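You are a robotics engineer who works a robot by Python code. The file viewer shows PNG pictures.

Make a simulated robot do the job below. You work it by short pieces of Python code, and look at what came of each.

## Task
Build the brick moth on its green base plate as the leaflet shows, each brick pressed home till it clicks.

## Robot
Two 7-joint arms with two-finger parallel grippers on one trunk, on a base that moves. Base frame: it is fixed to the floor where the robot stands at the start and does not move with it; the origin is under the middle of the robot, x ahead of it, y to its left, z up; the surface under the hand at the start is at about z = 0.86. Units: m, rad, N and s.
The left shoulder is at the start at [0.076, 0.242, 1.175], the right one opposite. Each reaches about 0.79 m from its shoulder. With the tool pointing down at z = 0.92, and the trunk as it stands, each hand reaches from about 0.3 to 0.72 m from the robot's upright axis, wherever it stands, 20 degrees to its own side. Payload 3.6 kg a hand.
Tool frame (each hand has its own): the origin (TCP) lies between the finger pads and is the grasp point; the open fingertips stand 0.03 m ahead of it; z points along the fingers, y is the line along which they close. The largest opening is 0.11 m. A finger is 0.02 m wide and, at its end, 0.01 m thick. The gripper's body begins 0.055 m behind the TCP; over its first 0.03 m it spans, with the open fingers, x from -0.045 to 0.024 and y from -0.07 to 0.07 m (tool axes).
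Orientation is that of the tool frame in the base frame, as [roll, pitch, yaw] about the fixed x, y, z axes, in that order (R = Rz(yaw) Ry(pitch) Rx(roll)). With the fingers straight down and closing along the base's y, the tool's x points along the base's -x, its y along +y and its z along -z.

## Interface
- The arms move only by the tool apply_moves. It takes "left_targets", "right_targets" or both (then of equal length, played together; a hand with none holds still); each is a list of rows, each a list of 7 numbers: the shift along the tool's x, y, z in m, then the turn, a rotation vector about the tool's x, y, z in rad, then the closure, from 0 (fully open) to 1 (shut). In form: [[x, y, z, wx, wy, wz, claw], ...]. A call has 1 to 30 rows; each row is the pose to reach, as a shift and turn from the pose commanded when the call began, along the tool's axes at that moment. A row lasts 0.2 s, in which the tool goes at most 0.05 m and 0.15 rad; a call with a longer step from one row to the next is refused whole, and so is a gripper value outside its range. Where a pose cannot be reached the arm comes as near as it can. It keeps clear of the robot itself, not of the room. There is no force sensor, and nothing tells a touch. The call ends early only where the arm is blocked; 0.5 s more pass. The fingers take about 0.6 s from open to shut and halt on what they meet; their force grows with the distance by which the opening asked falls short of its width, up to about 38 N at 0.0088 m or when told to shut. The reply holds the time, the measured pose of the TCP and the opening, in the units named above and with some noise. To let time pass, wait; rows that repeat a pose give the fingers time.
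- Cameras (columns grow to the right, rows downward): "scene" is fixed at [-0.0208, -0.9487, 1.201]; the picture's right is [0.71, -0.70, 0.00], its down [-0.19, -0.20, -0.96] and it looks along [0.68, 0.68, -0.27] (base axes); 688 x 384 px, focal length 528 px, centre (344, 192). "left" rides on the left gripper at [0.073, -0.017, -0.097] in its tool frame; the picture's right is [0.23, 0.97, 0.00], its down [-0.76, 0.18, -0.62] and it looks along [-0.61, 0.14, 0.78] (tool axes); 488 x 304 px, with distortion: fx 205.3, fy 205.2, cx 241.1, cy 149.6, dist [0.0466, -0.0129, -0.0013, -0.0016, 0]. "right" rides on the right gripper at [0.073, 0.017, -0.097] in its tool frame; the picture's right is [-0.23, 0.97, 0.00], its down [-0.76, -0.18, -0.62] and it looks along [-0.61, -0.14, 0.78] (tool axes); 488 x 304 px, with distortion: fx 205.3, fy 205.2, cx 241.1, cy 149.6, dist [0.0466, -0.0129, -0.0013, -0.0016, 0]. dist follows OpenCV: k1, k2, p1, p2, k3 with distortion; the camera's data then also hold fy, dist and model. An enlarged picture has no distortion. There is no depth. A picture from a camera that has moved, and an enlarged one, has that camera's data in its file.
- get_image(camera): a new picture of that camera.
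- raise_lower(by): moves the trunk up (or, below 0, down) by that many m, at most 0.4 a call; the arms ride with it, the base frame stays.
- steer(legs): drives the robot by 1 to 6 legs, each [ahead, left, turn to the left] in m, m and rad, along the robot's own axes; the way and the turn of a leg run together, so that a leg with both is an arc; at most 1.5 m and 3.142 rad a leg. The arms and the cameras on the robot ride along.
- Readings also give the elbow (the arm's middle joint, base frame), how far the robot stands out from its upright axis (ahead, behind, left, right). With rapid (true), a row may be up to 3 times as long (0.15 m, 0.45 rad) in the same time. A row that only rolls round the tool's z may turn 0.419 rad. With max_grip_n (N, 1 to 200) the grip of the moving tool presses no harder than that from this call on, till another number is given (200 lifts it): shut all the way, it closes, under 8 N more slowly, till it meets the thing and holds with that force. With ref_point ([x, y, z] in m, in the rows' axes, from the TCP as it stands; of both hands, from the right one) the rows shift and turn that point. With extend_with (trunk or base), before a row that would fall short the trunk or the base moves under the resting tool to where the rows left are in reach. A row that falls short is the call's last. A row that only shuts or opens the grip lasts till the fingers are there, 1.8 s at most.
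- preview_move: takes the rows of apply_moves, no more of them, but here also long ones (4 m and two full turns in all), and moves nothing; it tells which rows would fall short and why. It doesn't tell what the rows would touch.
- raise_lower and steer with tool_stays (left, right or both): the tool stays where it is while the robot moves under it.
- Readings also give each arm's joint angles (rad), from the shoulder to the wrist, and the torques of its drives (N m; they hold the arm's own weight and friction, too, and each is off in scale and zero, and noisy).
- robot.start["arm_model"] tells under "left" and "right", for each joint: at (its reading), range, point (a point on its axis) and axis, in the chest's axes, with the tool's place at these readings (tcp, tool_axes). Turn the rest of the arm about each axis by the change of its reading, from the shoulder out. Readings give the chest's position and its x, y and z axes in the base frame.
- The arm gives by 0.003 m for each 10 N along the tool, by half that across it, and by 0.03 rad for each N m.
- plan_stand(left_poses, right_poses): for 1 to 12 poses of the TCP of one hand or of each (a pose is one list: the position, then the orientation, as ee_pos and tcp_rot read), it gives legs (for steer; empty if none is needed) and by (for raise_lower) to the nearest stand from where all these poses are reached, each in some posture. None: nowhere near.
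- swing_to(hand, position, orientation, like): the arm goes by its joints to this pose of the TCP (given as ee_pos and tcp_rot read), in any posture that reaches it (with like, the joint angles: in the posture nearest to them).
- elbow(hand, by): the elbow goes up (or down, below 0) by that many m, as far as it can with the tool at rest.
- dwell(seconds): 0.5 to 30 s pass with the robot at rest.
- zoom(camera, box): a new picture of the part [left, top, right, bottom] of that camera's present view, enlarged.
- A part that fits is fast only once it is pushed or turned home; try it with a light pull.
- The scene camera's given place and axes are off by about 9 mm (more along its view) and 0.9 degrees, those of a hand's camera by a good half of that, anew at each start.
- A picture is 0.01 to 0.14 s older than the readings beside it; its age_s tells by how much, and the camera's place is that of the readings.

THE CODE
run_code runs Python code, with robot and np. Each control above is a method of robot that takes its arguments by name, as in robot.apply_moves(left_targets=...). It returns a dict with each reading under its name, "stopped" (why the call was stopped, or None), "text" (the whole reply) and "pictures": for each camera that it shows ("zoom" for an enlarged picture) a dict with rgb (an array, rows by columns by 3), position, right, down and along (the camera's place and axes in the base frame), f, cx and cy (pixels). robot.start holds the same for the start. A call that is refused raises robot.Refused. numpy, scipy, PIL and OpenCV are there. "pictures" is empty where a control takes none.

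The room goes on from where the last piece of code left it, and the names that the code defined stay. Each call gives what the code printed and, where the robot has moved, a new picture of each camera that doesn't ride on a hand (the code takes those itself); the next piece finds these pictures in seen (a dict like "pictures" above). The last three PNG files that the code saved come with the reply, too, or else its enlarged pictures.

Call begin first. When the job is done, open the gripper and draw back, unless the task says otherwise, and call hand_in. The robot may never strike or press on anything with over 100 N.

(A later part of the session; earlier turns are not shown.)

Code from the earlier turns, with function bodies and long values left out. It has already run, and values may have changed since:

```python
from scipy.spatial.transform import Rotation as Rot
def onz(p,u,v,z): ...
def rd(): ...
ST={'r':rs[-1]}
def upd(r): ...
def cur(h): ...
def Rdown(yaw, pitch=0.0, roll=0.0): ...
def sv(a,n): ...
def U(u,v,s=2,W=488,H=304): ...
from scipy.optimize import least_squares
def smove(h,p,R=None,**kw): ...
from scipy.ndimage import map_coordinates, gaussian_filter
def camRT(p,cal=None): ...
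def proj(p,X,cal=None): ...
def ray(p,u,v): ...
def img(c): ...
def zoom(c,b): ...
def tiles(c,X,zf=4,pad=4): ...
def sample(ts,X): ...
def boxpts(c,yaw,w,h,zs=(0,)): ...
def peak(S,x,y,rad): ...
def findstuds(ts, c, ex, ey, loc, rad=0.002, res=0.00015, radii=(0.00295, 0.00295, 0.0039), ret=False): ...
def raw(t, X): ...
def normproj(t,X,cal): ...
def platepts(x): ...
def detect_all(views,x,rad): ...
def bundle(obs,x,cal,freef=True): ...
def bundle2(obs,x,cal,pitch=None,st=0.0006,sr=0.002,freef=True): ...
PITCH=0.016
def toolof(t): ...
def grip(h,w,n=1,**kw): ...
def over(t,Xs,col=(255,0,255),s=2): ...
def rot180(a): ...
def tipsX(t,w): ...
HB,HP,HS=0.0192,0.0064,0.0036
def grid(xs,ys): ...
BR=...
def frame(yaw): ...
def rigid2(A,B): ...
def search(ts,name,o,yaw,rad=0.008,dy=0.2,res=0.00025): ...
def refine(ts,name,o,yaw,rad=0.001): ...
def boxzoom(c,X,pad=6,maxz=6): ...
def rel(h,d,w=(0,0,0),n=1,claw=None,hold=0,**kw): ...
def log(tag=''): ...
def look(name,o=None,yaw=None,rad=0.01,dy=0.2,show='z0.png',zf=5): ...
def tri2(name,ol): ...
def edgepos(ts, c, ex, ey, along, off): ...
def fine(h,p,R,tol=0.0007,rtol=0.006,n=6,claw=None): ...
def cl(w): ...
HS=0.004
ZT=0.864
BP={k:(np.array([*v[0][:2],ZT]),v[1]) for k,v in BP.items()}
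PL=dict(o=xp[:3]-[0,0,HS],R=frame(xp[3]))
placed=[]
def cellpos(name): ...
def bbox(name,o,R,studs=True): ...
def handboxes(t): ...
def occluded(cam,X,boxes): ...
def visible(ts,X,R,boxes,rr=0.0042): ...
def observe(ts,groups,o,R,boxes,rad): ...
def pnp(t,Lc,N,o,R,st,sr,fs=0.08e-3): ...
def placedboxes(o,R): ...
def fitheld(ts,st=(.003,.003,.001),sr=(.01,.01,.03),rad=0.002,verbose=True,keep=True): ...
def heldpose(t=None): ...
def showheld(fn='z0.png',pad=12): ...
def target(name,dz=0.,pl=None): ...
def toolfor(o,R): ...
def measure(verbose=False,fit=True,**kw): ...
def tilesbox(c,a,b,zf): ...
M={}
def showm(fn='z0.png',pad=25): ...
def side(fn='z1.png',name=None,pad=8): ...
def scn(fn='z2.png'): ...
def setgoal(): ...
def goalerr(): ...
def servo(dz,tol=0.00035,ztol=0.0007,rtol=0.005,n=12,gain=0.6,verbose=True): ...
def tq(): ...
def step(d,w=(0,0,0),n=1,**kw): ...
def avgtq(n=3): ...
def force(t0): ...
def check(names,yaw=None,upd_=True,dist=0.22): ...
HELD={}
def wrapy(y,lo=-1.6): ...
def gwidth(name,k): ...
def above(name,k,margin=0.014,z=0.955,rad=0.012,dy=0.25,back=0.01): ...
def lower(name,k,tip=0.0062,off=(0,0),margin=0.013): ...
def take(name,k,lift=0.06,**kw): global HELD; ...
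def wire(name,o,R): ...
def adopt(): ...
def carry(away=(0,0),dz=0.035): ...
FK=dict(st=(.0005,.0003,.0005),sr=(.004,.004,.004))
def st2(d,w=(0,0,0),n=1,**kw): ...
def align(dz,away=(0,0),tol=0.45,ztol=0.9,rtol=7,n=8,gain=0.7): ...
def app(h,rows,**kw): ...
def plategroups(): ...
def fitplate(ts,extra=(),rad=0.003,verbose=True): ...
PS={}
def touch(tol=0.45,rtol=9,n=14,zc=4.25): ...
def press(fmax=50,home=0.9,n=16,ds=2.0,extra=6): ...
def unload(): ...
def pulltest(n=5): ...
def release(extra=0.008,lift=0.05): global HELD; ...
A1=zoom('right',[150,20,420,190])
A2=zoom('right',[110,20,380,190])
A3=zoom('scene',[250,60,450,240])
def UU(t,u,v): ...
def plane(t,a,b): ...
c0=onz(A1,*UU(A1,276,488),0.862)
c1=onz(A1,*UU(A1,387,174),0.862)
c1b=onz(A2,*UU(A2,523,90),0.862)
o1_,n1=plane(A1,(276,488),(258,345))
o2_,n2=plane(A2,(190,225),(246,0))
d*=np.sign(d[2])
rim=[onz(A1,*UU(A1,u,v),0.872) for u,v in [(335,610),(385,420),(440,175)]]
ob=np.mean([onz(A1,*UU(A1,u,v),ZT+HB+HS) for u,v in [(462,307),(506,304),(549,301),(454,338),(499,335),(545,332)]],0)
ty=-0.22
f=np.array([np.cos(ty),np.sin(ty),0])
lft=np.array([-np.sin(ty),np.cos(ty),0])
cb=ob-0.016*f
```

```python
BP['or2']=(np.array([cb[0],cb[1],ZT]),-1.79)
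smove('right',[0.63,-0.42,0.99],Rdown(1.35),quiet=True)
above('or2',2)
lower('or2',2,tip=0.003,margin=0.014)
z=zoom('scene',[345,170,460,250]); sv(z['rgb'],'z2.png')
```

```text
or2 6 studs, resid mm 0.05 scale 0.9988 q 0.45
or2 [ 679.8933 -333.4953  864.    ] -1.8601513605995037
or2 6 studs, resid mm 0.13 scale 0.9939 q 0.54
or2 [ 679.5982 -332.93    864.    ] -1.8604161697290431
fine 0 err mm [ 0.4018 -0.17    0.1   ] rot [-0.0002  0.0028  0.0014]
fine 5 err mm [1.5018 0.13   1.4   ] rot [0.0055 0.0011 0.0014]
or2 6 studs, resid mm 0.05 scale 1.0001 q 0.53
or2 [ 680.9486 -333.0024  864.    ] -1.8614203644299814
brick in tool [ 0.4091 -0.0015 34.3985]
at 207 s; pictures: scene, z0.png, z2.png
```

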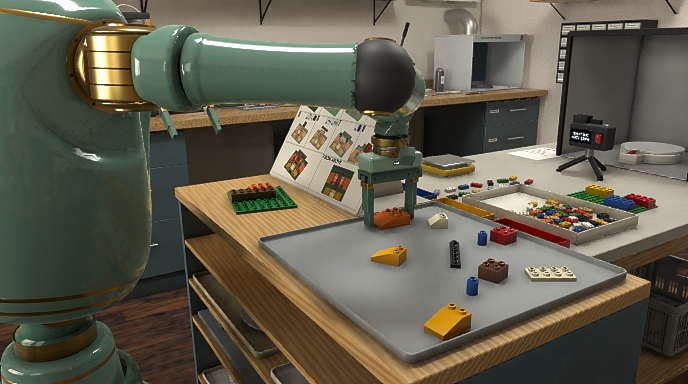

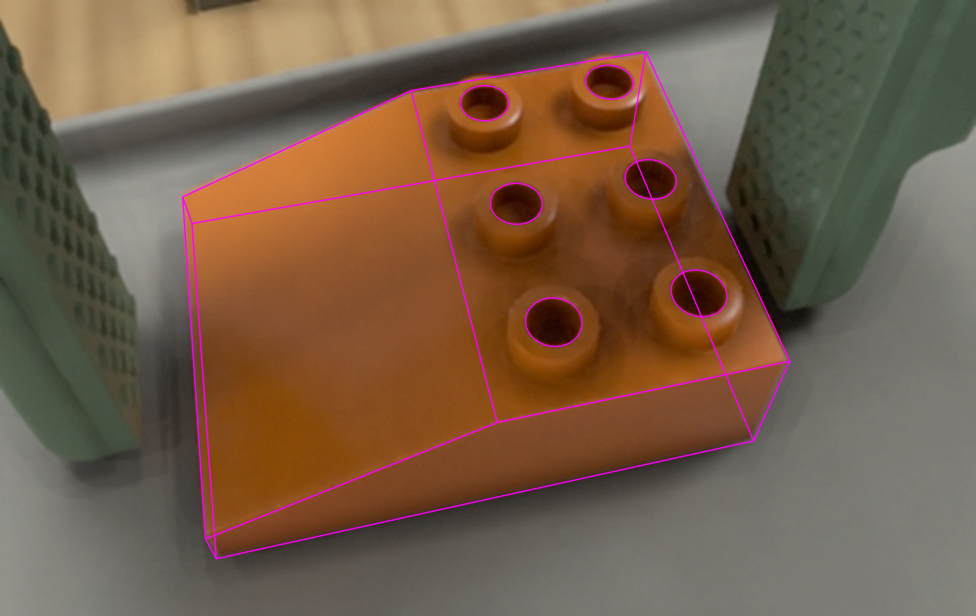

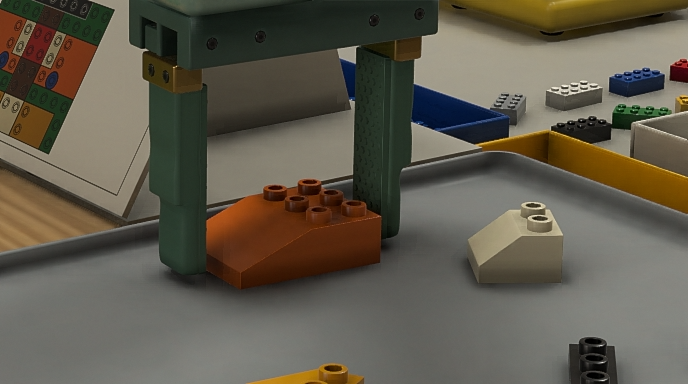

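```python
rel('right',[0,0,-0.0025],hold=1); print(cur('right')[0])
grip('right',0.0,max_grip_n=15); z0=cur('right')[0][2]
rel('right',[0,0,0.005],hold=1); print(cur('right')[0],ST['r']['right_gripper_width'])
p=cur('right')[0]; d=np.array([0.60-p[0],-0.365-p[1],0]); rel('right',d,n=6,hold=1); print(cur('right')[0],ST['r']['right_gripper_width'])
rel('right',[0,0,z0-cur('right')[0][2]],hold=1); print(cur('right')[0])
grip('right',0.078,max_grip_n=200); rel('right',[0,0,0.07],n=4)
BP['or2']=(np.array([0.60,-0.365,ZT]),-1.86)
above('or2',1)
```

```text
[ 0.6829 -0.3341  0.8934]
width 0.0633
[ 0.6812 -0.3323  0.9002] 0.0633
[ 0.6003 -0.3648  0.8986] 0.0633
[ 0.5997 -0.3652  0.8968]
width 0.0779
or2 6 studs, resid mm 0.07 scale 0.9981 q 0.42
or2 [ 599.987  -364.7996  864.    ] -1.8548440380174667
at 218 s; pictures: scene, z0.png
```

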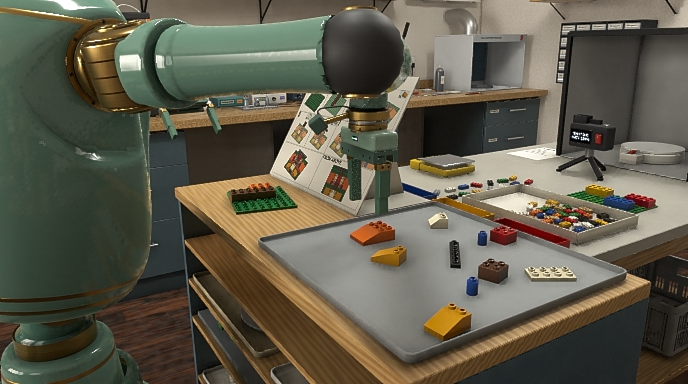

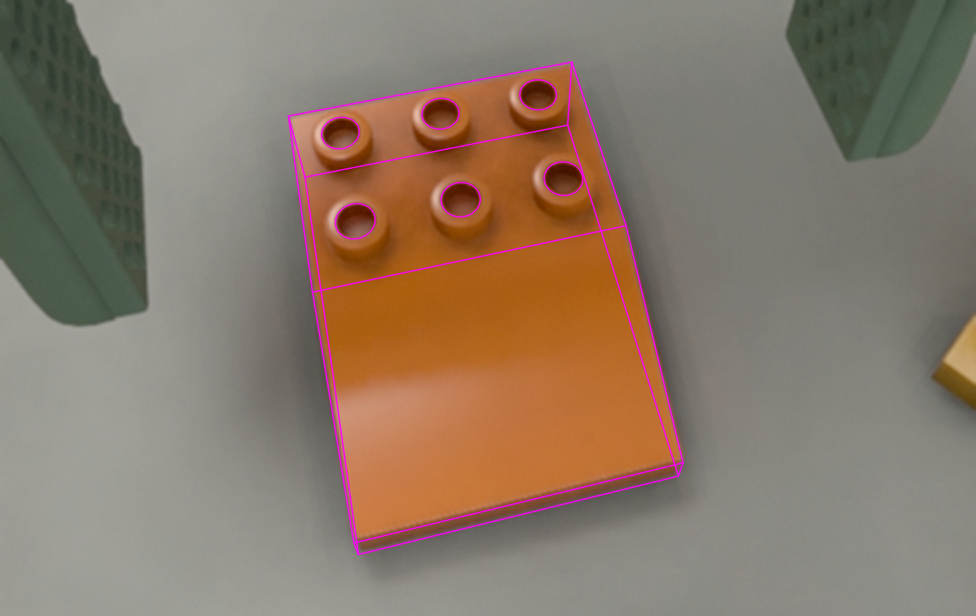

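```python
lower('or2',1,tip=0.007); take('or2',1)
assert abs(ST['r']['right_gripper_width']-0.0465)<0.002
carry((3,0)); align(25,(3,0),tol=1.2,ztol=2); align(9,(2.5,0),tol=1.2,ztol=1.8); print(align(6,(0.1,0),ztol=1.2)); showm(); side(); scn()
```

```text
or2 6 studs, resid mm 0.04 scale 0.9989 q 0.41
or2 [ 598.8863 -363.5511  864.    ] -1.8539231082273557
fine 0 err mm [-0.5863 -0.6489  0.5   ] rot [ 0.0008  0.005  -0.0005]
fine 4 err mm [-0.1863 -0.3489 -0.5   ] rot [ 0.0001 -0.0052  0.0005]
or2 6 studs, resid mm 0.04 scale 0.9998 q 0.46
or2 [ 600.1474 -364.0431  864.    ] -1.8534705574567156
brick in tool [-1.2473  0.208  36.5071]
width 0.0463
width 0.0463
 held: 6 studs, med 0.01 max 0.02 change [ 0.1271  0.0574 -0.1947] [-0.6224 -1.208   1.5638] in tool [-1.1192 -0.0577 36.701 ]
 held: 6 studs, med 0.03 max 0.05 change [-0.1049  0.1281 -0.2029] [ 0.5133 -0.8683  0.3832] in tool [-1.2231 -0.1858 36.9044]
POOR PLATE FIT 9 0.2412321962197501
 plate: 9 studs, med 0.24, n>0.3: 3 shift [1.9429 0.7033 0.117 ] rot [10.2636  5.4058  8.5657]
OFF mm [ 0.82  1.37 35.85] mrad [-12.6  -8.6 -12.1] | tool [593.5 -72.5 938.7] held [-1.22 -0.19 36.9 ] plate [1.9 0.7 0.1] 8.6
d [  1.5  -1.  -10.9] OFF mm [ 2.75  0.69 23.92] mrad [ 2.7 -9.6  6.2] | tool [591.  -74.3 927.8] held [-1.24 -0.19 36.96] plate [-1.6 -0.   0.9] -9.5
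d [ -0.2  -0.5 -14.9] POOR PLATE FIT 5 0.033245630454592376
 plate: 5 studs, med 0.03, n>0.3: 0 shift [ 0.2243 -0.9195 -0.1401] rot [ 2.0489  1.4544 -0.497 ]
OFF mm [2.25 0.49 9.39] mrad [5.3 1.8 6.8] | tool [592.9 -73.8 913.1] held [-1.24 -0.18 36.93] plate [ 0.2 -0.9 -0.1] -0.5
d [-1.5 -0.3 -3.4] OFF mm [1.04 0.21 5.76] mrad [-5.6 -1.3 -2.1] | tool [592.  -72.1 908.3] held [-1.2  -0.19 36.9 ] plate [-1.2  0.2 -0.5] 0.6
d [-0.7 -0.1  0.2] OFF mm [0.03 0.19 5.56] mrad [-3.  -0.8 -2.1] | tool [592.6 -72.  910.1] held [-1.23 -0.2  36.95] plate [0.4 0.2 0.2] 0.5
True
at 235 s; pictures: scene, z0.png, z1.png, z2.png
```

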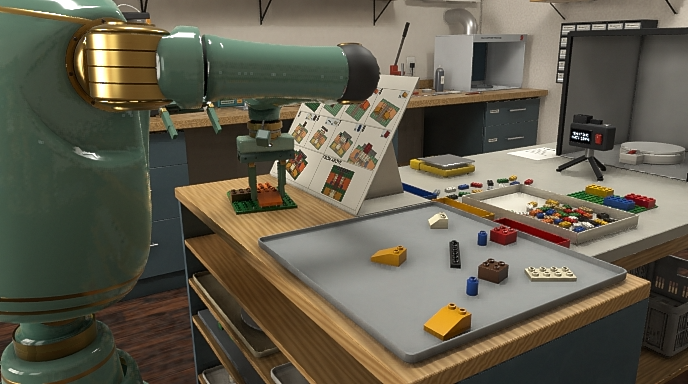

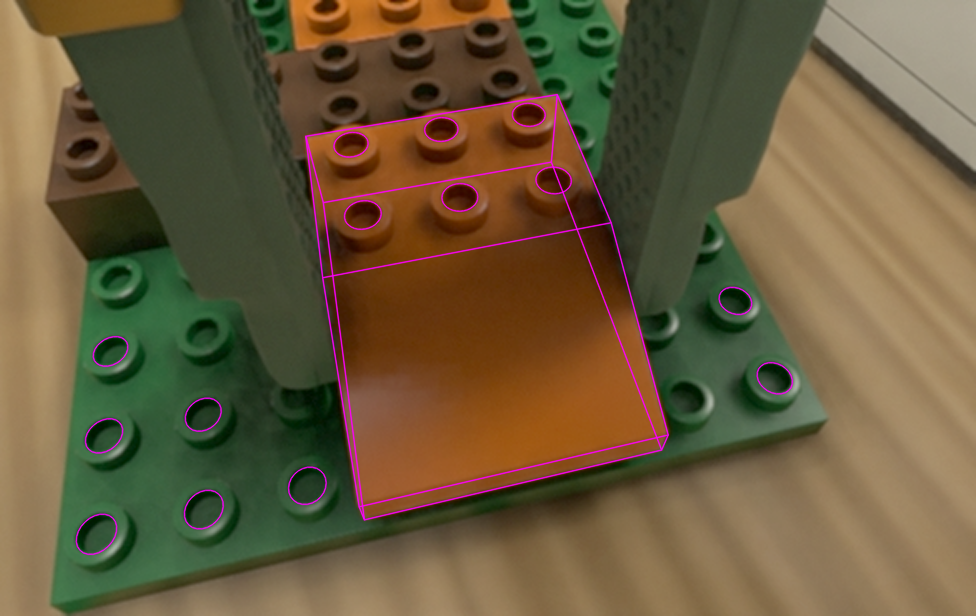

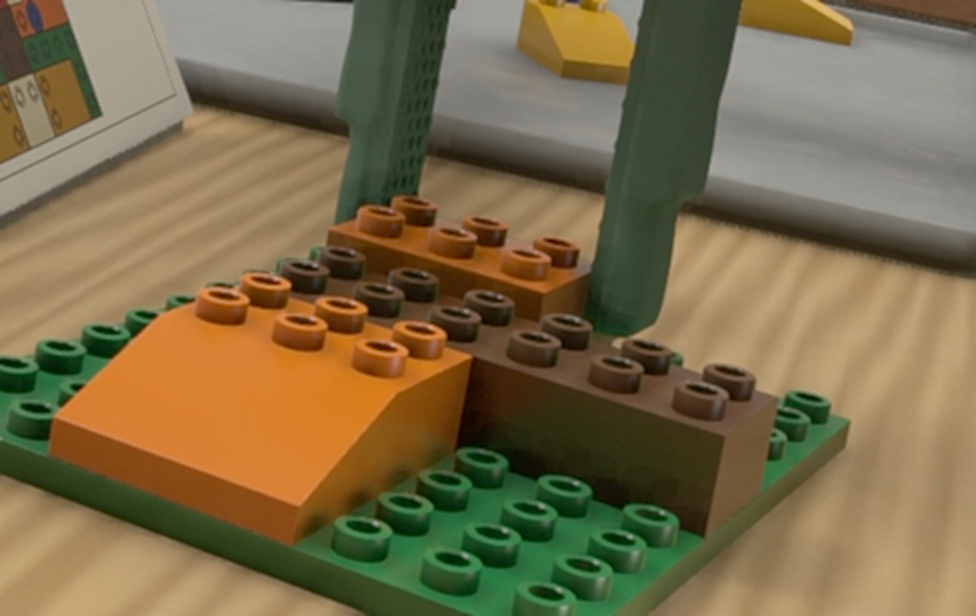

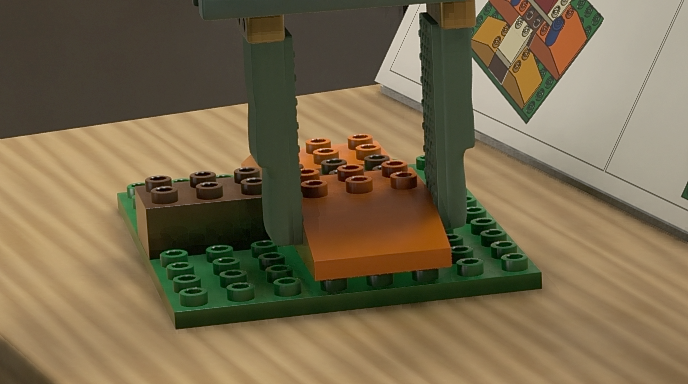

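```python
def handboxes(t):
    p,R=toolof(t); w=ST['r']['right_gripper_width']/2; out=[]
    for s in(-1,1):
        for th,z0,z1,xw in [(0.0128,0.0,0.030,0.010),(0.020,-0.06,0.002,0.0115)]:
            ys=sorted([s*w,s*(w+th)]); out.append((p,R,np.array([-xw,ys[0],z0]),np.array([xw,ys[1],z1])))
    out.append((p,R,np.array([-0.045,-0.08,-0.09]),np.array([0.025,0.08,-0.0545])))
    return out
def bboxes(name,o,R):
    b=BR[name]; a,c=np.array(b['n'])*PITCH/2; out=[]
    lo_,hi_=np.array([-a,-c,0]),np.array([a,c,b['h']])
    if 'slope' in b:
        sx,sy,n=b['slope']; ax=0 if sx else 1; sg=sx+sy
        for fr in (1,0.66,0.33,0):
            l,h=lo_.copy(),hi_.copy()
            if sg>0: h[ax]-=fr*n*PITCH
            else: l[ax]+=fr*n*PITCH
            h[2]=0.0064+(b['h']-0.0064)*min(1,fr+0.2); out.append((o,R,l,h))
    else: out.append((o,R,lo_,hi_))
    for s in b['st']: out.append((o,R,np.array([s[0]-.0042,s[1]-.0042,b['h']]),np.array([s[0]+.0042,s[1]+.0042,b['h']+HS-0.0006])))
    return out
def placedboxes(o,R): return [x for n in placed for x in bboxes(n,o+R@cellpos(n),R)]
def visible(ts,X,R,boxes,rr=0.0039):
    cam=camRT(ts[0])[0]; D=np.array([(0,0),(1,0),(-1,0),(0,1),(0,-1)])@R[:,:2].T*rr
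    Y=(X[:,None,:]+D[None]).reshape(-1,3); ok=~occluded(cam,Y,boxes)&sample(ts,Y)[1]
    # leave out very slanted views
    d=cam-X; ok2=(d@R[:,2])/np.linalg.norm(d,axis=1)>0.55
    return ok.reshape(-1,5).all(1)&ok2
def measure(verbose=False,fit=True,**kw):
    name=HELD['name']; ob,Rb=heldpose()
    X=np.vstack([np.vstack(wire(name,ob,Rb)),PL['o']+np.array([[sx*0.075,sy*0.06,z] for sx in(-1,1) for sy in(-1,1) for z in (0.004,)])@PL['R'].T])
    p=img('right'); uv=proj(p,X)
    ts=tilesbox('right',np.maximum(uv.min(0)-3,[110,20]),np.minimum(uv.max(0)+3,[380,196]),3.3)
    ob,Rb=fitheld(ts,verbose=verbose,**kw) if fit else heldpose(ts[0])
    pl=fitplate(ts,bboxes(name,ob,Rb),verbose=verbose)
    ot,Rp=target(name,0,pl); e=Rp.T@(ob-ot); w=Rot.from_matrix(Rp.T@Rb).as_rotvec()
    M.update(ts=ts,pl=pl,e=e,w=w,ob=ob,Rb=Rb)
    print('OFF',np.round(e*1000,2),'mrad',np.round(w*1000),'n',M['npl'],'z %.1f'%(cur('right')[0][2]*1000),'held',np.round(HELD['o']*1000,2),'pl',np.round(PL['R'].T@(pl[0]-PL['o'])*1000,1))
    return e,w
def showm(fn='z0.png',pad=25):
    name=HELD['name']; W=wire(name,M['ob'],M['Rb']); t=boxzoom('right',np.vstack(W),pad)
    o,R=M['pl']; th=np.linspace(0,2*np.pi,25); C=np.c_[np.cos(th),np.sin(th),0*th]*0.00295; Xs=[]
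    bx=handboxes(t)+placedboxes(o,R)+bboxes(name,M['ob'],M['Rb'])
    for loc,z in plategroups():
        X=o+np.c_[loc,np.full(len(loc),z)]@R.T; Xs+=[x+C for x in X[visible([t],X,R,bx)]]
    sv(rot180(over(t,W+Xs)),fn)
measure(True,**FK); adopt()
PS['down']=0
if touch(): print(press())
showm(); side(); scn()
```

```text
held: 6 studs, med 0.02 max 0.04 change [ 0.076  -0.0161  0.0749] [-0.6129  0.6163  0.195 ] in tool [-1.1588 -0.1813 36.8705]
 plate: 15 studs, med 0.08, n>0.3: 0 shift [ 0.022  -0.0123 -0.3522] rot [ 0.4956 -4.2525  0.473 ]
OFF [0.14 0.15 5.74] mrad [-2.  9. -2.] n 15 z 910.1 held [-1.16 -0.18 36.87] pl [ 0.  -0.  -0.4]
d [-0.1 -0.1 -2. ] OFF [-0.11  0.02  3.95] mrad [-2. 10. -0.] n 13 z 906.6 held [-1.21 -0.18 36.93] pl [ 1.1 -0.2 -0.4]
touch ok, F [ 0.3 -0.1 -1. ]
d [ 0.  0. -2.] OFF [-0.12 -0.01  3.55] mrad [-3. 10. -1.] n 13 z 906.3 held [-1.2  -0.15 36.9 ] pl [-0.  -0.1 -0.3]
      F [ 0.6 -0.1 -7. ]
d [ 0.  0. -2.] OFF [-0.11 -0.01  3.45] mrad [-1. 11. -0.] n 13 z 906.2 held [-1.2  -0.16 36.9 ] pl [-0.1  0.  -0.2]
      F [ 0.7 -0.3 -8.5]
d [ 0.  0. -2.] OFF [-0.1  -0.01  3.31] mrad [-1. 11. -0.] n 13 z 906.1 held [-1.19 -0.16 36.89] pl [ 0.1  0.2 -0.4]
      F [  0.1  -0.2 -12.1]
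d [ 0.  0. -2.] OFF [-0.08 -0.02  3.25] mrad [ 0. 11.  0.] n 13 z 907.2 held [-1.15 -0.15 36.85] pl [ 0.   0.1 -0.3]
      F [ -0.7  -0.4 -17.3]
d [ 0.  0. -2.] OFF [-0.14 -0.01  3.08] mrad [ 0. 11.  1.] n 13 z 907.1 held [-1.21 -0.16 36.92] pl [-0.4 -1.   0.7]
      F [ -1.7  -0.3 -22. ]
d [ 0.  0. -2.] OFF [-0.13 -0.02  2.97] mrad [ 1. 13.  0.] n 13 z 906.9 held [-1.19 -0.15 36.89] pl [-0.   0.   0.8]
      F [ -2.7  -0.3 -26.7]
d [ 0.  0. -2.] OFF [-0.13 -0.02  2.87] mrad [ 1. 13.  1.] n 13 z 906.7 held [-1.19 -0.15 36.89] pl [0.  0.1 0.6]
      F [ -4.6  -0.1 -33.1]
d [ 0.  0. -2.] OFF [-0.17 -0.    1.19] mrad [ 2. 16.  1.] n 12 z 903.7 held [-1.2  -0.16 36.9 ] pl [-0.   1.5  0. ]
      F [ -5.1   0.8 -28.9]
d [ 0.  0. -2.] OFF [-0.18 -0.    0.49] mrad [ 2. 17.  0.] n 12 z 903.5 held [-1.19 -0.15 36.86] pl [-0.   0.   0.6]
      F [ -4.2  -0.  -34.1]
d [ 0.  0. -2.] OFF [-0.21 -0.01  0.31] mrad [ 0. 15.  0.] n 12 z 903.3 held [-1.2  -0.14 36.88] pl [-0.  -0.   0.4]
      F [ -4.4  -0.4 -40.9]
True
at 242 s; pictures: scene, z0.png, z1.png, z2.png
```

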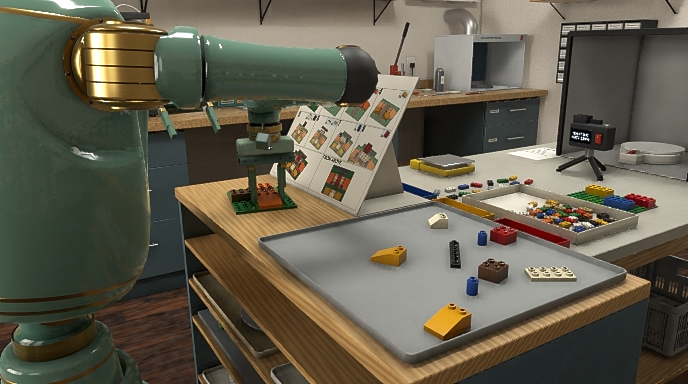

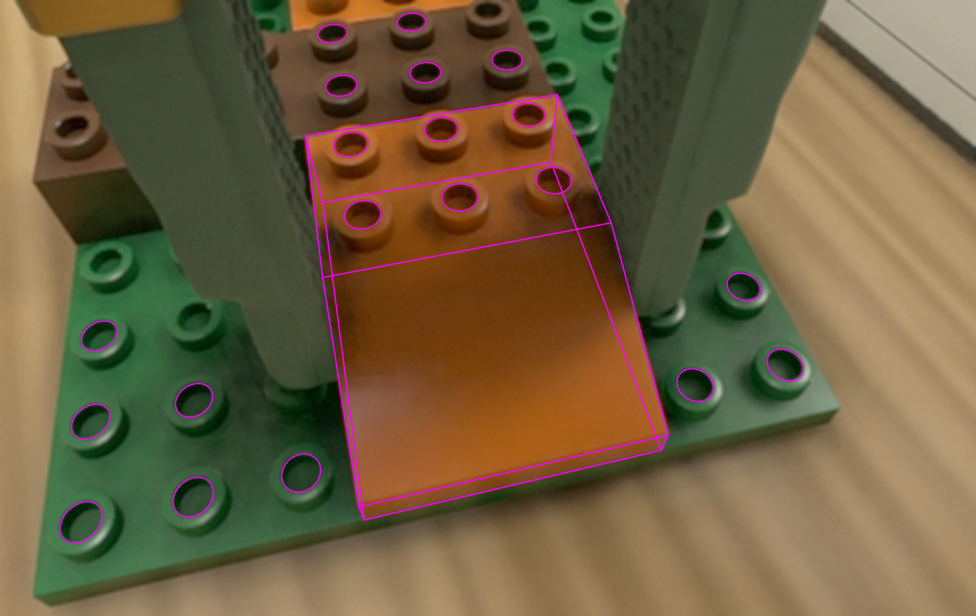

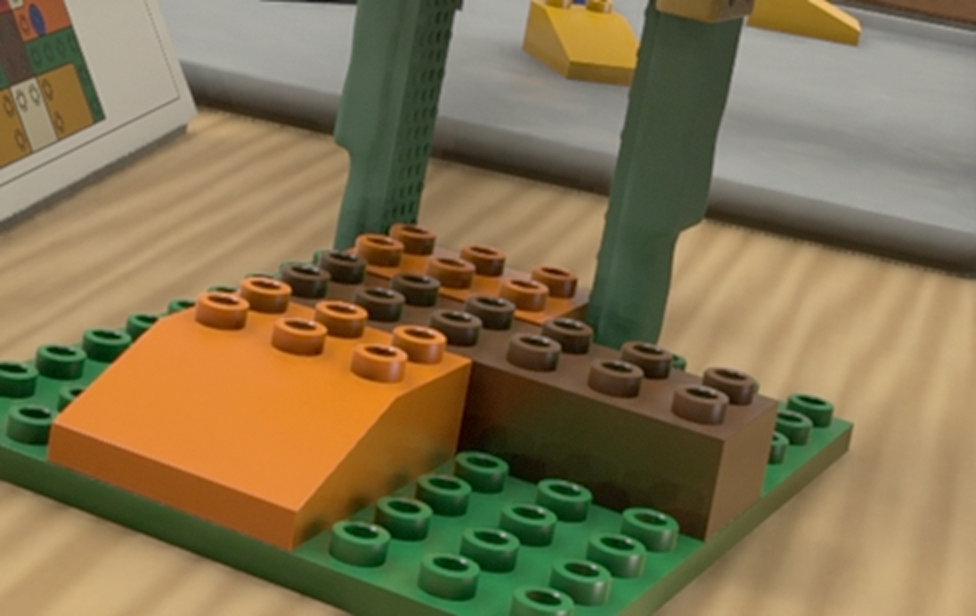

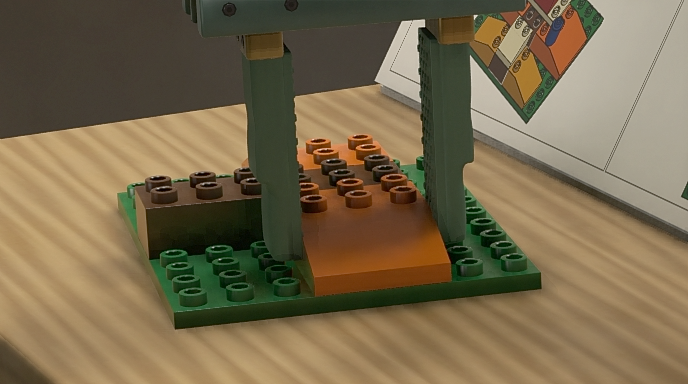

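```python
st2([0.5,0,0],[0,-14,0]); print(force(PS['T0']))
st2([0,0,-2]); PS['down']+=2; print(force(PS['T0']))
st2([0,0,-1.5]); PS['down']+=1.5; print(force(PS['T0']))
side(); scn()
```

```text
d [0.5 0.  0. ] OFF [-0.24  0.03 -0.08] mrad [ 4.  3. -1.] n 12 z 903.5 held [-1.26 -0.17 36.85] pl [ 1.7 -0.9 -0.4]
[ -2.4912  -1.0222 -38.1592]
d [ 0  0 -2] OFF [-0.25  0.04 -0.09] mrad [ 3.  4. -1.] n 12 z 903.5 held [-1.27 -0.16 36.82] pl [-0.  -0.  -0.4]
[ -2.8419  -1.2448 -43.0927]
d [ 0.   0.  -1.5] OFF [-0.24  0.04 -0.08] mrad [ 4.  4. -2.] n 12 z 903.5 held [-1.24 -0.12 36.75] pl [-1.8 -1.4  0.4]
[ -2.9802  -1.144  -45.367 ]
at 243 s; pictures: scene, z1.png, z2.png
```

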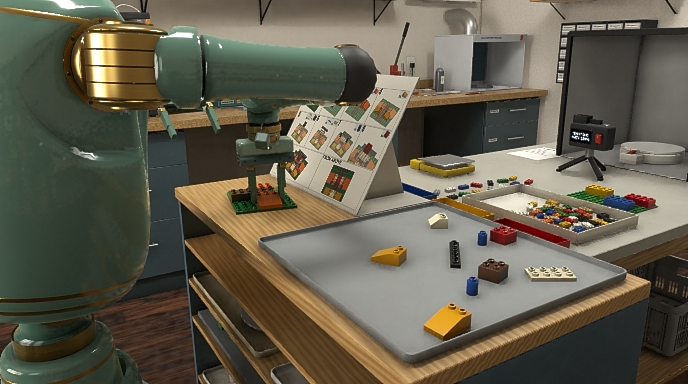

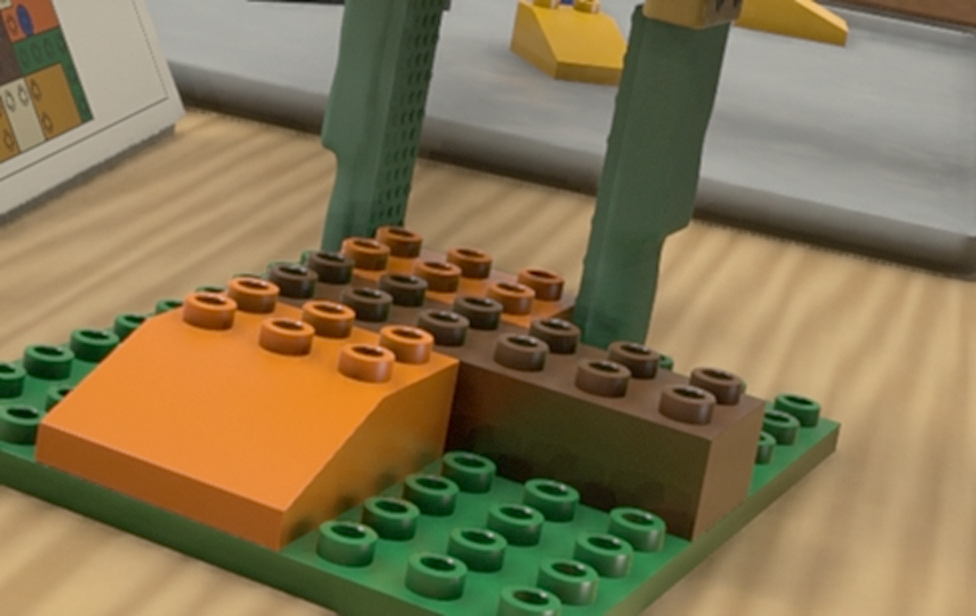

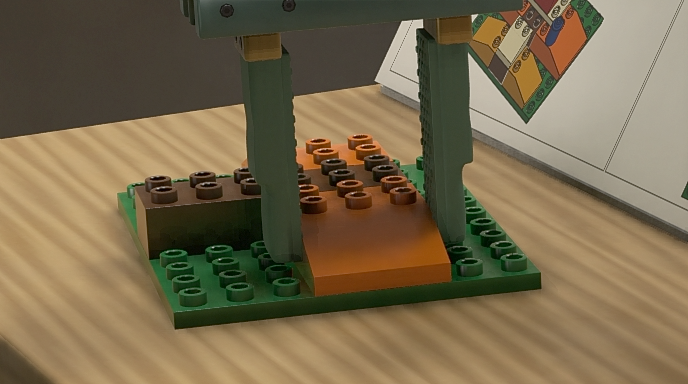

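```python
unload()
if pulltest(): release(0.012); grip('right',0.1); ts,o,R=check(placed,1.13); side('z1.png','or2'); scn()
print(PL)
```

```text
d [ 0.  0. 18.] OFF [-0.22  0.02 -0.05] mrad [ 3.  4. -1.] n 12 z 902.0 held [-1.23 -0.1  36.73] pl [1.7 0.8 0.4]
      F [ 1.  -0.3 -2.1]
d [0.  0.  1.7] OFF [-0.22  0.02 -0.05] mrad [ 3.  3. -1.] n 12 z 902.1 held [-1.24 -0.1  36.75] pl [0.1 0.4 0.6]
      rise 0.1 F [ 1.8 -0.6 -0.9]
d [0.  0.  1.7] OFF [-0.24  0.02 -0.05] mrad [ 2.  2. -1.] n 12 z 905.5 held [-1.26 -0.1  36.75] pl [-0.7 -0.2  1.3]
      rise 3.5 F [ 0.  -0.  -1.1]
d [ 0.   0.  -4.7] OFF [-0.21  0.01 -0.05] mrad [ 2.  4. -1.] n 12 z 903.1 held [-1.23 -0.08 36.72] pl [1.6 0.7 0.6]
      rise 1.1 F [ 0.6 -1.  -8.2]
width 0.0604
width 0.1002
plate: 28 studs med 0.05 shift [-2.186   0.3952  0.3234] [-0.0448  1.3101  1.7306]
  brown6 12 studs; height above seat 0.19 mm; resid 0.08
  or1 6 studs; height above seat 0.15 mm; resid 0.05
  or2 6 studs; height above seat 0.38 mm; resid 0.10
{'o': array([ 0.6062, -0.0237,  0.8657]), 'R': array([[-0.4162,  0.9093,  0.    ],
       [-0.9093, -0.4162,  0.    ],
       [ 0.    ,  0.    ,  1.    ]])}
at 251 s; pictures: scene, z1.png, z2.png
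```

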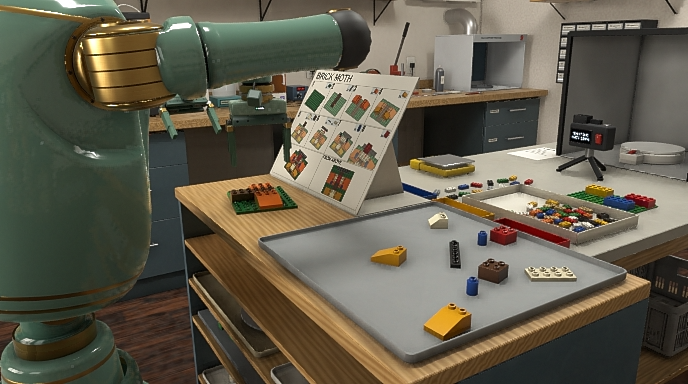

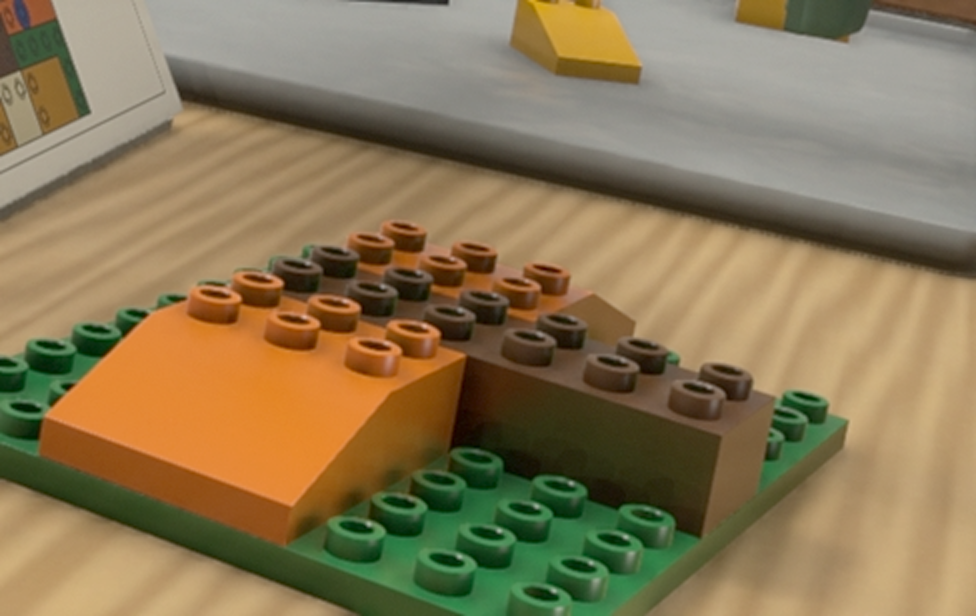

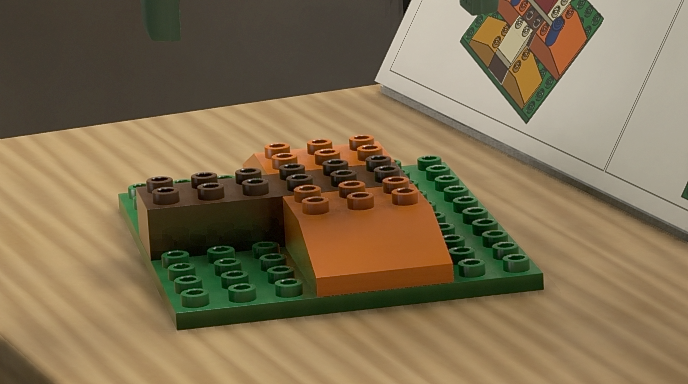

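```python
LIP=0.0064; GAP=0.0001
def poly(name):
    b=BR[name]; a,c=np.array(b['n'])*PITCH/2-GAP; h=b['h']
    pl=[([1,0,0],a),([-1,0,0],a),([0,1,0],c),([0,-1,0],c),([0,0,1],h),([0,0,-1],0)]
    if 'slope' in b:
        sx,sy,n=b['slope']; d=np.array([sx,sy,0.]); ext=a if sx else c; run=n*PITCH-GAP
        nn=d*(h-LIP)+np.array([0,0,run]); nn/=np.linalg.norm(nn); pl.append((nn,nn@(d*ext+[0,0,LIP])))
    N=np.array([p[0] for p in pl],float); D=np.array([p[1] for p in pl]); E=[]
    for i in range(len(N)):
        for j in range(i):
            t=np.cross(N[i],N[j])
            if np.linalg.norm(t)<1e-6: continue
            t/=np.linalg.norm(t); p0=np.linalg.solve(np.array([N[i],N[j],t]),[D[i],D[j],0]); s=np.arange(-0.06,0.06,0.0012)
            P=p0+s[:,None]*t; ok=(P@N.T<=D+1e-7).all(1); P=P[ok][1:-1]
            if len(P): E.append((P,t,N[i],N[j]))
    return E
def edgesamples(name,o,R,cam):
    b=BR[name]; cl_=R.T@(cam-o); P=[];T=[]
    if b.get('round'):
        r_=PITCH/2-GAP; th=np.linspace(0,2*np.pi,48,endpoint=False); C=np.c_[np.cos(th),np.sin(th),0*th]; Tn=np.c_[-np.sin(th),np.cos(th),0*th]
        P.append(C*r_+[0,0,b['h']]); T.append(Tn); k=((cl_-C*r_)*C).sum(1)/np.linalg.norm(cl_[:2])>0.15; P.append(C[k]*r_); T.append(Tn[k])
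    else:
        for Q,t,n1,n2 in poly(name):
            v=cl_-Q; v/=np.linalg.norm(v,axis=1)[:,None]; a1,a2=v@n1,v@n2
            k=(np.maximum(a1,a2)>0.0)&(np.abs(a1)>0.1)&(np.abs(a2)>0.1); P.append(Q[k]); T.append(np.tile(t,(k.sum(),1)))
    return np.vstack(P),np.vstack(T)
def edgeobs(ts,name,o,R,boxes,rad):
    cam=camRT(ts[0])[0]; P,T=edgesamples(name,o,R,cam); b=BR[name]
    sb=[(o,R,np.array([s[0]-.0049,s[1]-.0049,b['h']+0.0002]),np.array([s[0]+.0049,s[1]+.0049,b['h']+HS])) for s in b['st']]
    X=o+P@R.T; Tw=T@R.T; V=X-cam; Nn=np.cross(Tw,V); Nn/=np.linalg.norm(Nn,axis=1)[:,None]
    k=np.ones(len(X),bool)
    for sg in(-1,0,1): k&=~occluded(cam,X+sg*Nn*0.0009,boxes+sb)
    P,X,Tw,Nn=P[k],X[k],Tw[k],Nn[k]; s=np.arange(-rad-0.0004,rad+0.00041,0.00005)
    I=0;okk=True
    for dt in(-0.0004,-0.0002,0,0.0002,0.0004):
        a,ok=sample(ts,(X[:,None]+Tw[:,None]*dt+Nn[:,None]*s[None,:,None]).reshape(-1,3)); I=I+a.reshape(len(X),len(s),3)/5; okk=okk&ok.reshape(len(X),-1).all(1)
    g=np.linalg.norm(gaussian_filter(np.log(I+15),(0,2.5,0),order=(0,1,0),mode='nearest'),axis=2)
    j=(g*np.exp(-0.5*(s/(1.2*rad))**2)).argmax(1); gi=g[np.arange(len(X)),j]; k=okk&(gi>0.008)&(np.abs(s[j])<rad)
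    Xo=X+Nn*s[j][:,None]; n0=raw(ts[0],Xo); tt=raw(ts[0],Xo+Tw*0.001)-n0; nn=np.c_[-tt[:,1],tt[:,0]]; nn/=np.linalg.norm(nn,axis=1)[:,None]
    return P[k],n0[k],nn[k],Xo[k]
def fitfull(ts,name,o0,R0,st,sr,boxes,verbose=True,rads=(0.002,0.0008),use_edges=True):
    b=BR[name]; t=ts[0]; cam=camRT(t)[0]; dist=np.linalg.norm(o0-cam); st=np.array(st); sr=np.array(sr); z=np.zeros(6)
    def P(z): return o0+R0@z[:3],R0@Rot.from_rotvec(z[3:]).as_matrix()
    for it,rd_ in enumerate(list(rads)+[0.0005]):
        o,R=P(z); 
        if it<len(rads): Lc,N,Q=observe(ts,[(b['st'],b['h']+HS)],o,R,boxes,rd_)
        ue=use_edges and it>0
        if ue: EP,EN,Enn,EX=edgeobs(ts,name,o,R,boxes,rd_)
        def f(z):
            o1,R1=P(z); out=[((normproj(t,o1+Lc@R1.T,None)-N)*dist/0.06e-3).ravel()] if len(Lc) else []
            if ue and len(EP): out.append(((normproj(t,o1+EP@R1.T,None)-EN)*Enn).sum(1)*dist/0.25e-3)
            return np.concatenate(out+[z[:3]/st,z[3:]/sr])
        def loss(s):
            n=len(s)-6; rho=np.vstack([s,np.ones_like(s),np.zeros_like(s)]); c=np.r_[np.full(2*len(Lc),4.),np.full(n-2*len(Lc),0.6)]; u=1+s[:n]/c
            rho[:,:n]=np.vstack([c*np.log(u),1/u,-1/(c*u*u)]); return rho
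        z=least_squares(f,z,loss='soft_l1',x_scale=1e-3).x; s=least_squares(f,z,loss=loss,x_scale=1e-3); z=s.x
    es=np.abs(s.fun[:2*len(Lc)])*0.06; ee=np.abs(s.fun[2*len(Lc):-6])*0.25
    if verbose: print(' fit %s: studs %d max %.2f; edges %d med %.2f;'%(name,len(Lc),es.max() if len(es) else 0,len(ee),np.median(ee) if len(ee) else 0),'change',np.round(z*1000,2))
    M['EX']=EX if use_edges else np.zeros((0,3))
    return P(z)
def heldfull(st=(.002,.002,.0015),sr=(.01,.01,.008),keep=True,fn='z1.png',**kw):
    name=HELD['name']; ts=tiles('right',np.vstack(wire(name,*heldpose())),6); p,Rt=toolof(ts[0])
    o,R=fitfull(ts,name,*heldpose(ts[0]),st,sr,handboxes(ts[0]),**kw); print('  in tool',Rt.T@(o-p)*1000,'tilt',Rot.from_matrix((Rt.T@R)@np.round(Rt.T@R).T).as_rotvec()*1000)
    if keep: HELD.update(o=Rt.T@(o-p),R=Rt.T@R)
    if fn:
        t=boxzoom('right',np.vstack(wire(name,o,R)),8); sv(rot180(over(t,wire(name,o,R)[-len(BR[name]['st']):]+[x[None] for x in M['EX']])),fn)
smove('right',[0.56,-0.25,1.0],Rdown(1.5),quiet=True)
above('yel2',1)
```

```text
yel2 2 studs, resid mm 0.00 scale 0.9997 q 0.54
yel2 [ 548.7868 -447.8466  864.    ] 0.3136865119045685
at 256 s; pictures: scene, z0.png
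```

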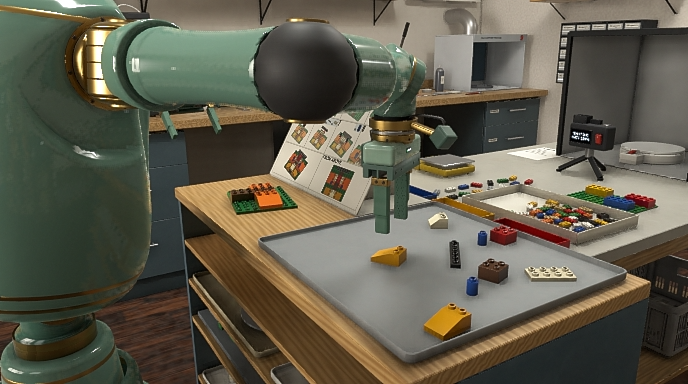

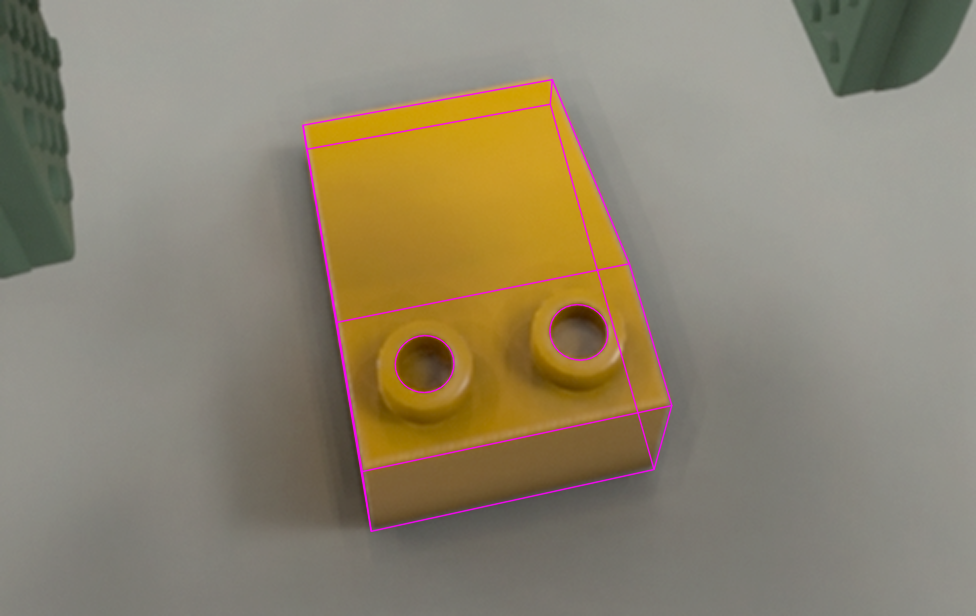

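```python
lower('yel2',1,tip=0.007); take('yel2',1); heldfull(); heldfull()
```

```text
yel2 2 studs, resid mm 0.10 scale 0.9875 q 0.48
yel2 [ 548.4153 -448.8789  864.    ] 0.31481055269706365
fine 1 err mm [ 0.1847 -0.1211  0.5   ] rot [-0.0005 -0.0018 -0.0029]
fine 4 err mm [-0.0153  0.1789  0.6   ] rot [ 0.0024 -0.0009 -0.0029]
yel2 2 studs, resid mm 0.06 scale 0.9930 q 0.51
yel2 [ 548.6133 -448.4738  864.    ] 0.319243801643651
brick in tool [-0.075  -0.2124 37.6006]
width 0.0305
width 0.0305
 held: 2 studs, med 0.02 max 0.02 change [-0.9276  0.1338 -0.0728] [ 0.844  -0.0751  3.7758] in tool [-1.0024 -0.1337 37.6754]
 fit yel2: studs 2 max 0.64; edges 109 med 0.06; change [ -0.49  -0.14  -0.55  -8.92 -10.7    3.62]
  in tool [-1.4903  0.0088 38.2301] tilt [-9.6563 12.7923 -7.3895]
 fit yel2: studs 2 max 0.71; edges 111 med 0.06; change [ 0.1  -0.08  0.14 -2.73 -2.04  0.96]
  in tool [-1.3965  0.088  38.0842] tilt [-12.3893  14.8427  -8.3416]
at 265 s; pictures: scene, z0.png, z1.png
```

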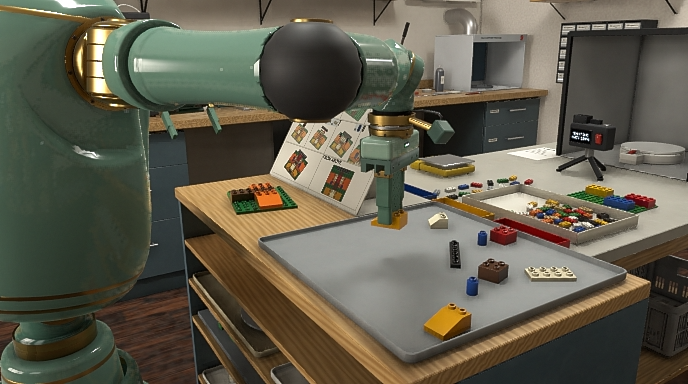

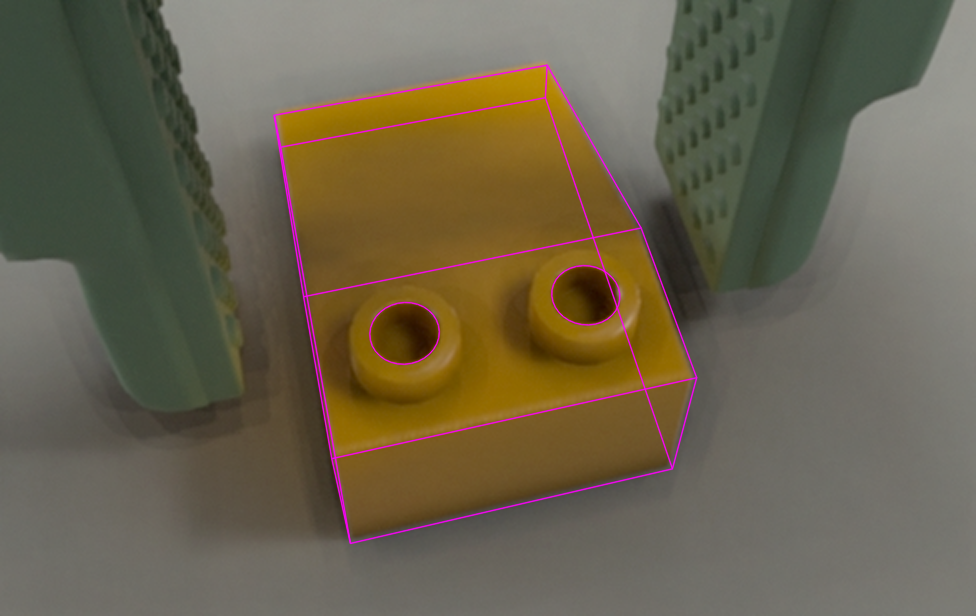

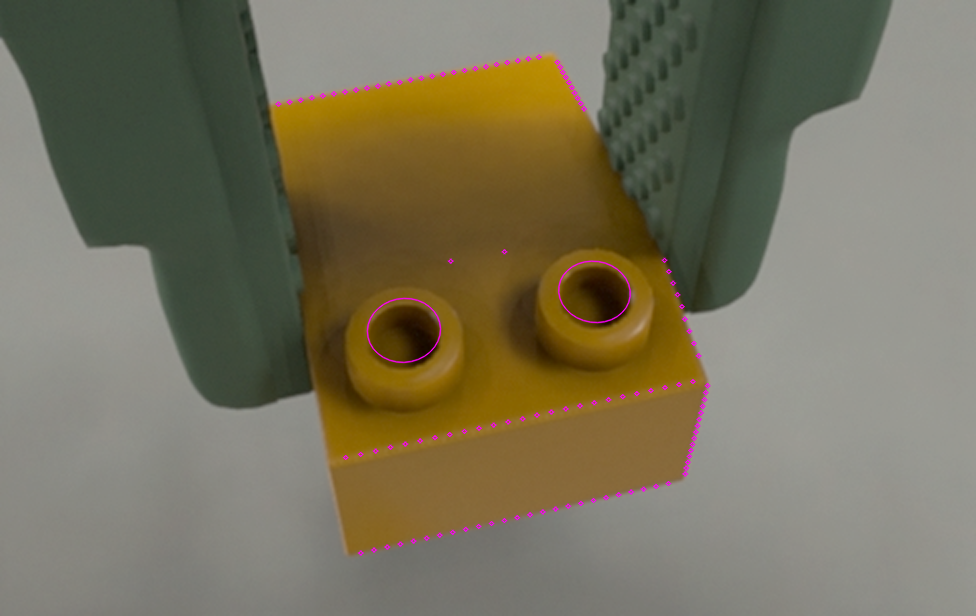

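```python
def squareheld(): HELD['R']=np.round(HELD['R'])
def refit(st=(.003,.0003,.003),sr=(.003,.003,.004),fs=0.04e-3,n=2):
    name=HELD['name']; b=BR[name]; out=[]
    for i in range(n):
        ts=tiles('right',np.vstack(wire(name,*heldpose())),6); p,Rt=toolof(ts[0]); o0,R0=heldpose(ts[0]); o,R=o0,R0
        for rd_ in (0.002,0.0008):
            Lc,N,Q=observe(ts,[(b['st'],b['h']+HS)],o,R,handboxes(ts[0]),rd_); o,R,e=pnp(ts[0],Lc,N,o0,R0,np.array(st),np.array(sr),fs)
        out.append((Rt.T@(o-p),Rt.T@R)); print(' refit',len(e),'max %.2f'%e.max(),out[-1][0]*1000,Rot.from_matrix(out[-1][1]@np.round(out[-1][1]).T).as_rotvec()*1000)
    HELD.update(o=np.mean([x[0] for x in out],0),R=Rot.from_matrix([x[1] for x in out]).mean().as_matrix())
squareheld(); HELD['o']=np.array([-0.001,0,0.0377]); refit()
FK=dict(st=(.0005,.0003,.0002),sr=(.001,.001,.001))
carry((-3,-2)); align(25,(-3,-2),tol=1.2,ztol=2); showm(); side(); scn()
```

```text
refit 2 max 0.02 [-1.0905 -0.1753 37.7189] [ 0.4942 -0.0001 -3.4565]
 refit 2 max 0.02 [-1.101  -0.1766 37.7377] [ 0.4873 -0.0002 -3.4497]
 held: 2 studs, med 0.03 max 0.03 change [0.0503 0.0082 0.1168] [ 0.4814 -0.045   0.7207] in tool [-1.0455 -0.1843 37.6115]
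 plate: 20 studs, med 0.05, n>0.3: 0 shift [ 0.5181  0.4389 -0.14  ] rot [ 4.3962 -1.3297 -2.3605]
OFF [-3.35 -3.25 34.31] mrad [-3.  4.  1.] n 20 z 938.8 held [-1.05 -0.18 37.61] pl [ 0.5  0.4 -0.1]
d [ 0.2  0.9 -9.3] OFF [-2.03 -2.72 25.22] mrad [-2.  3.  0.] n 20 z 929.3 held [-1.04 -0.16 37.59] pl [ 0.2 -0.2 -0.3]
at 272 s; pictures: scene, z0.png, z1.png, z2.png
```

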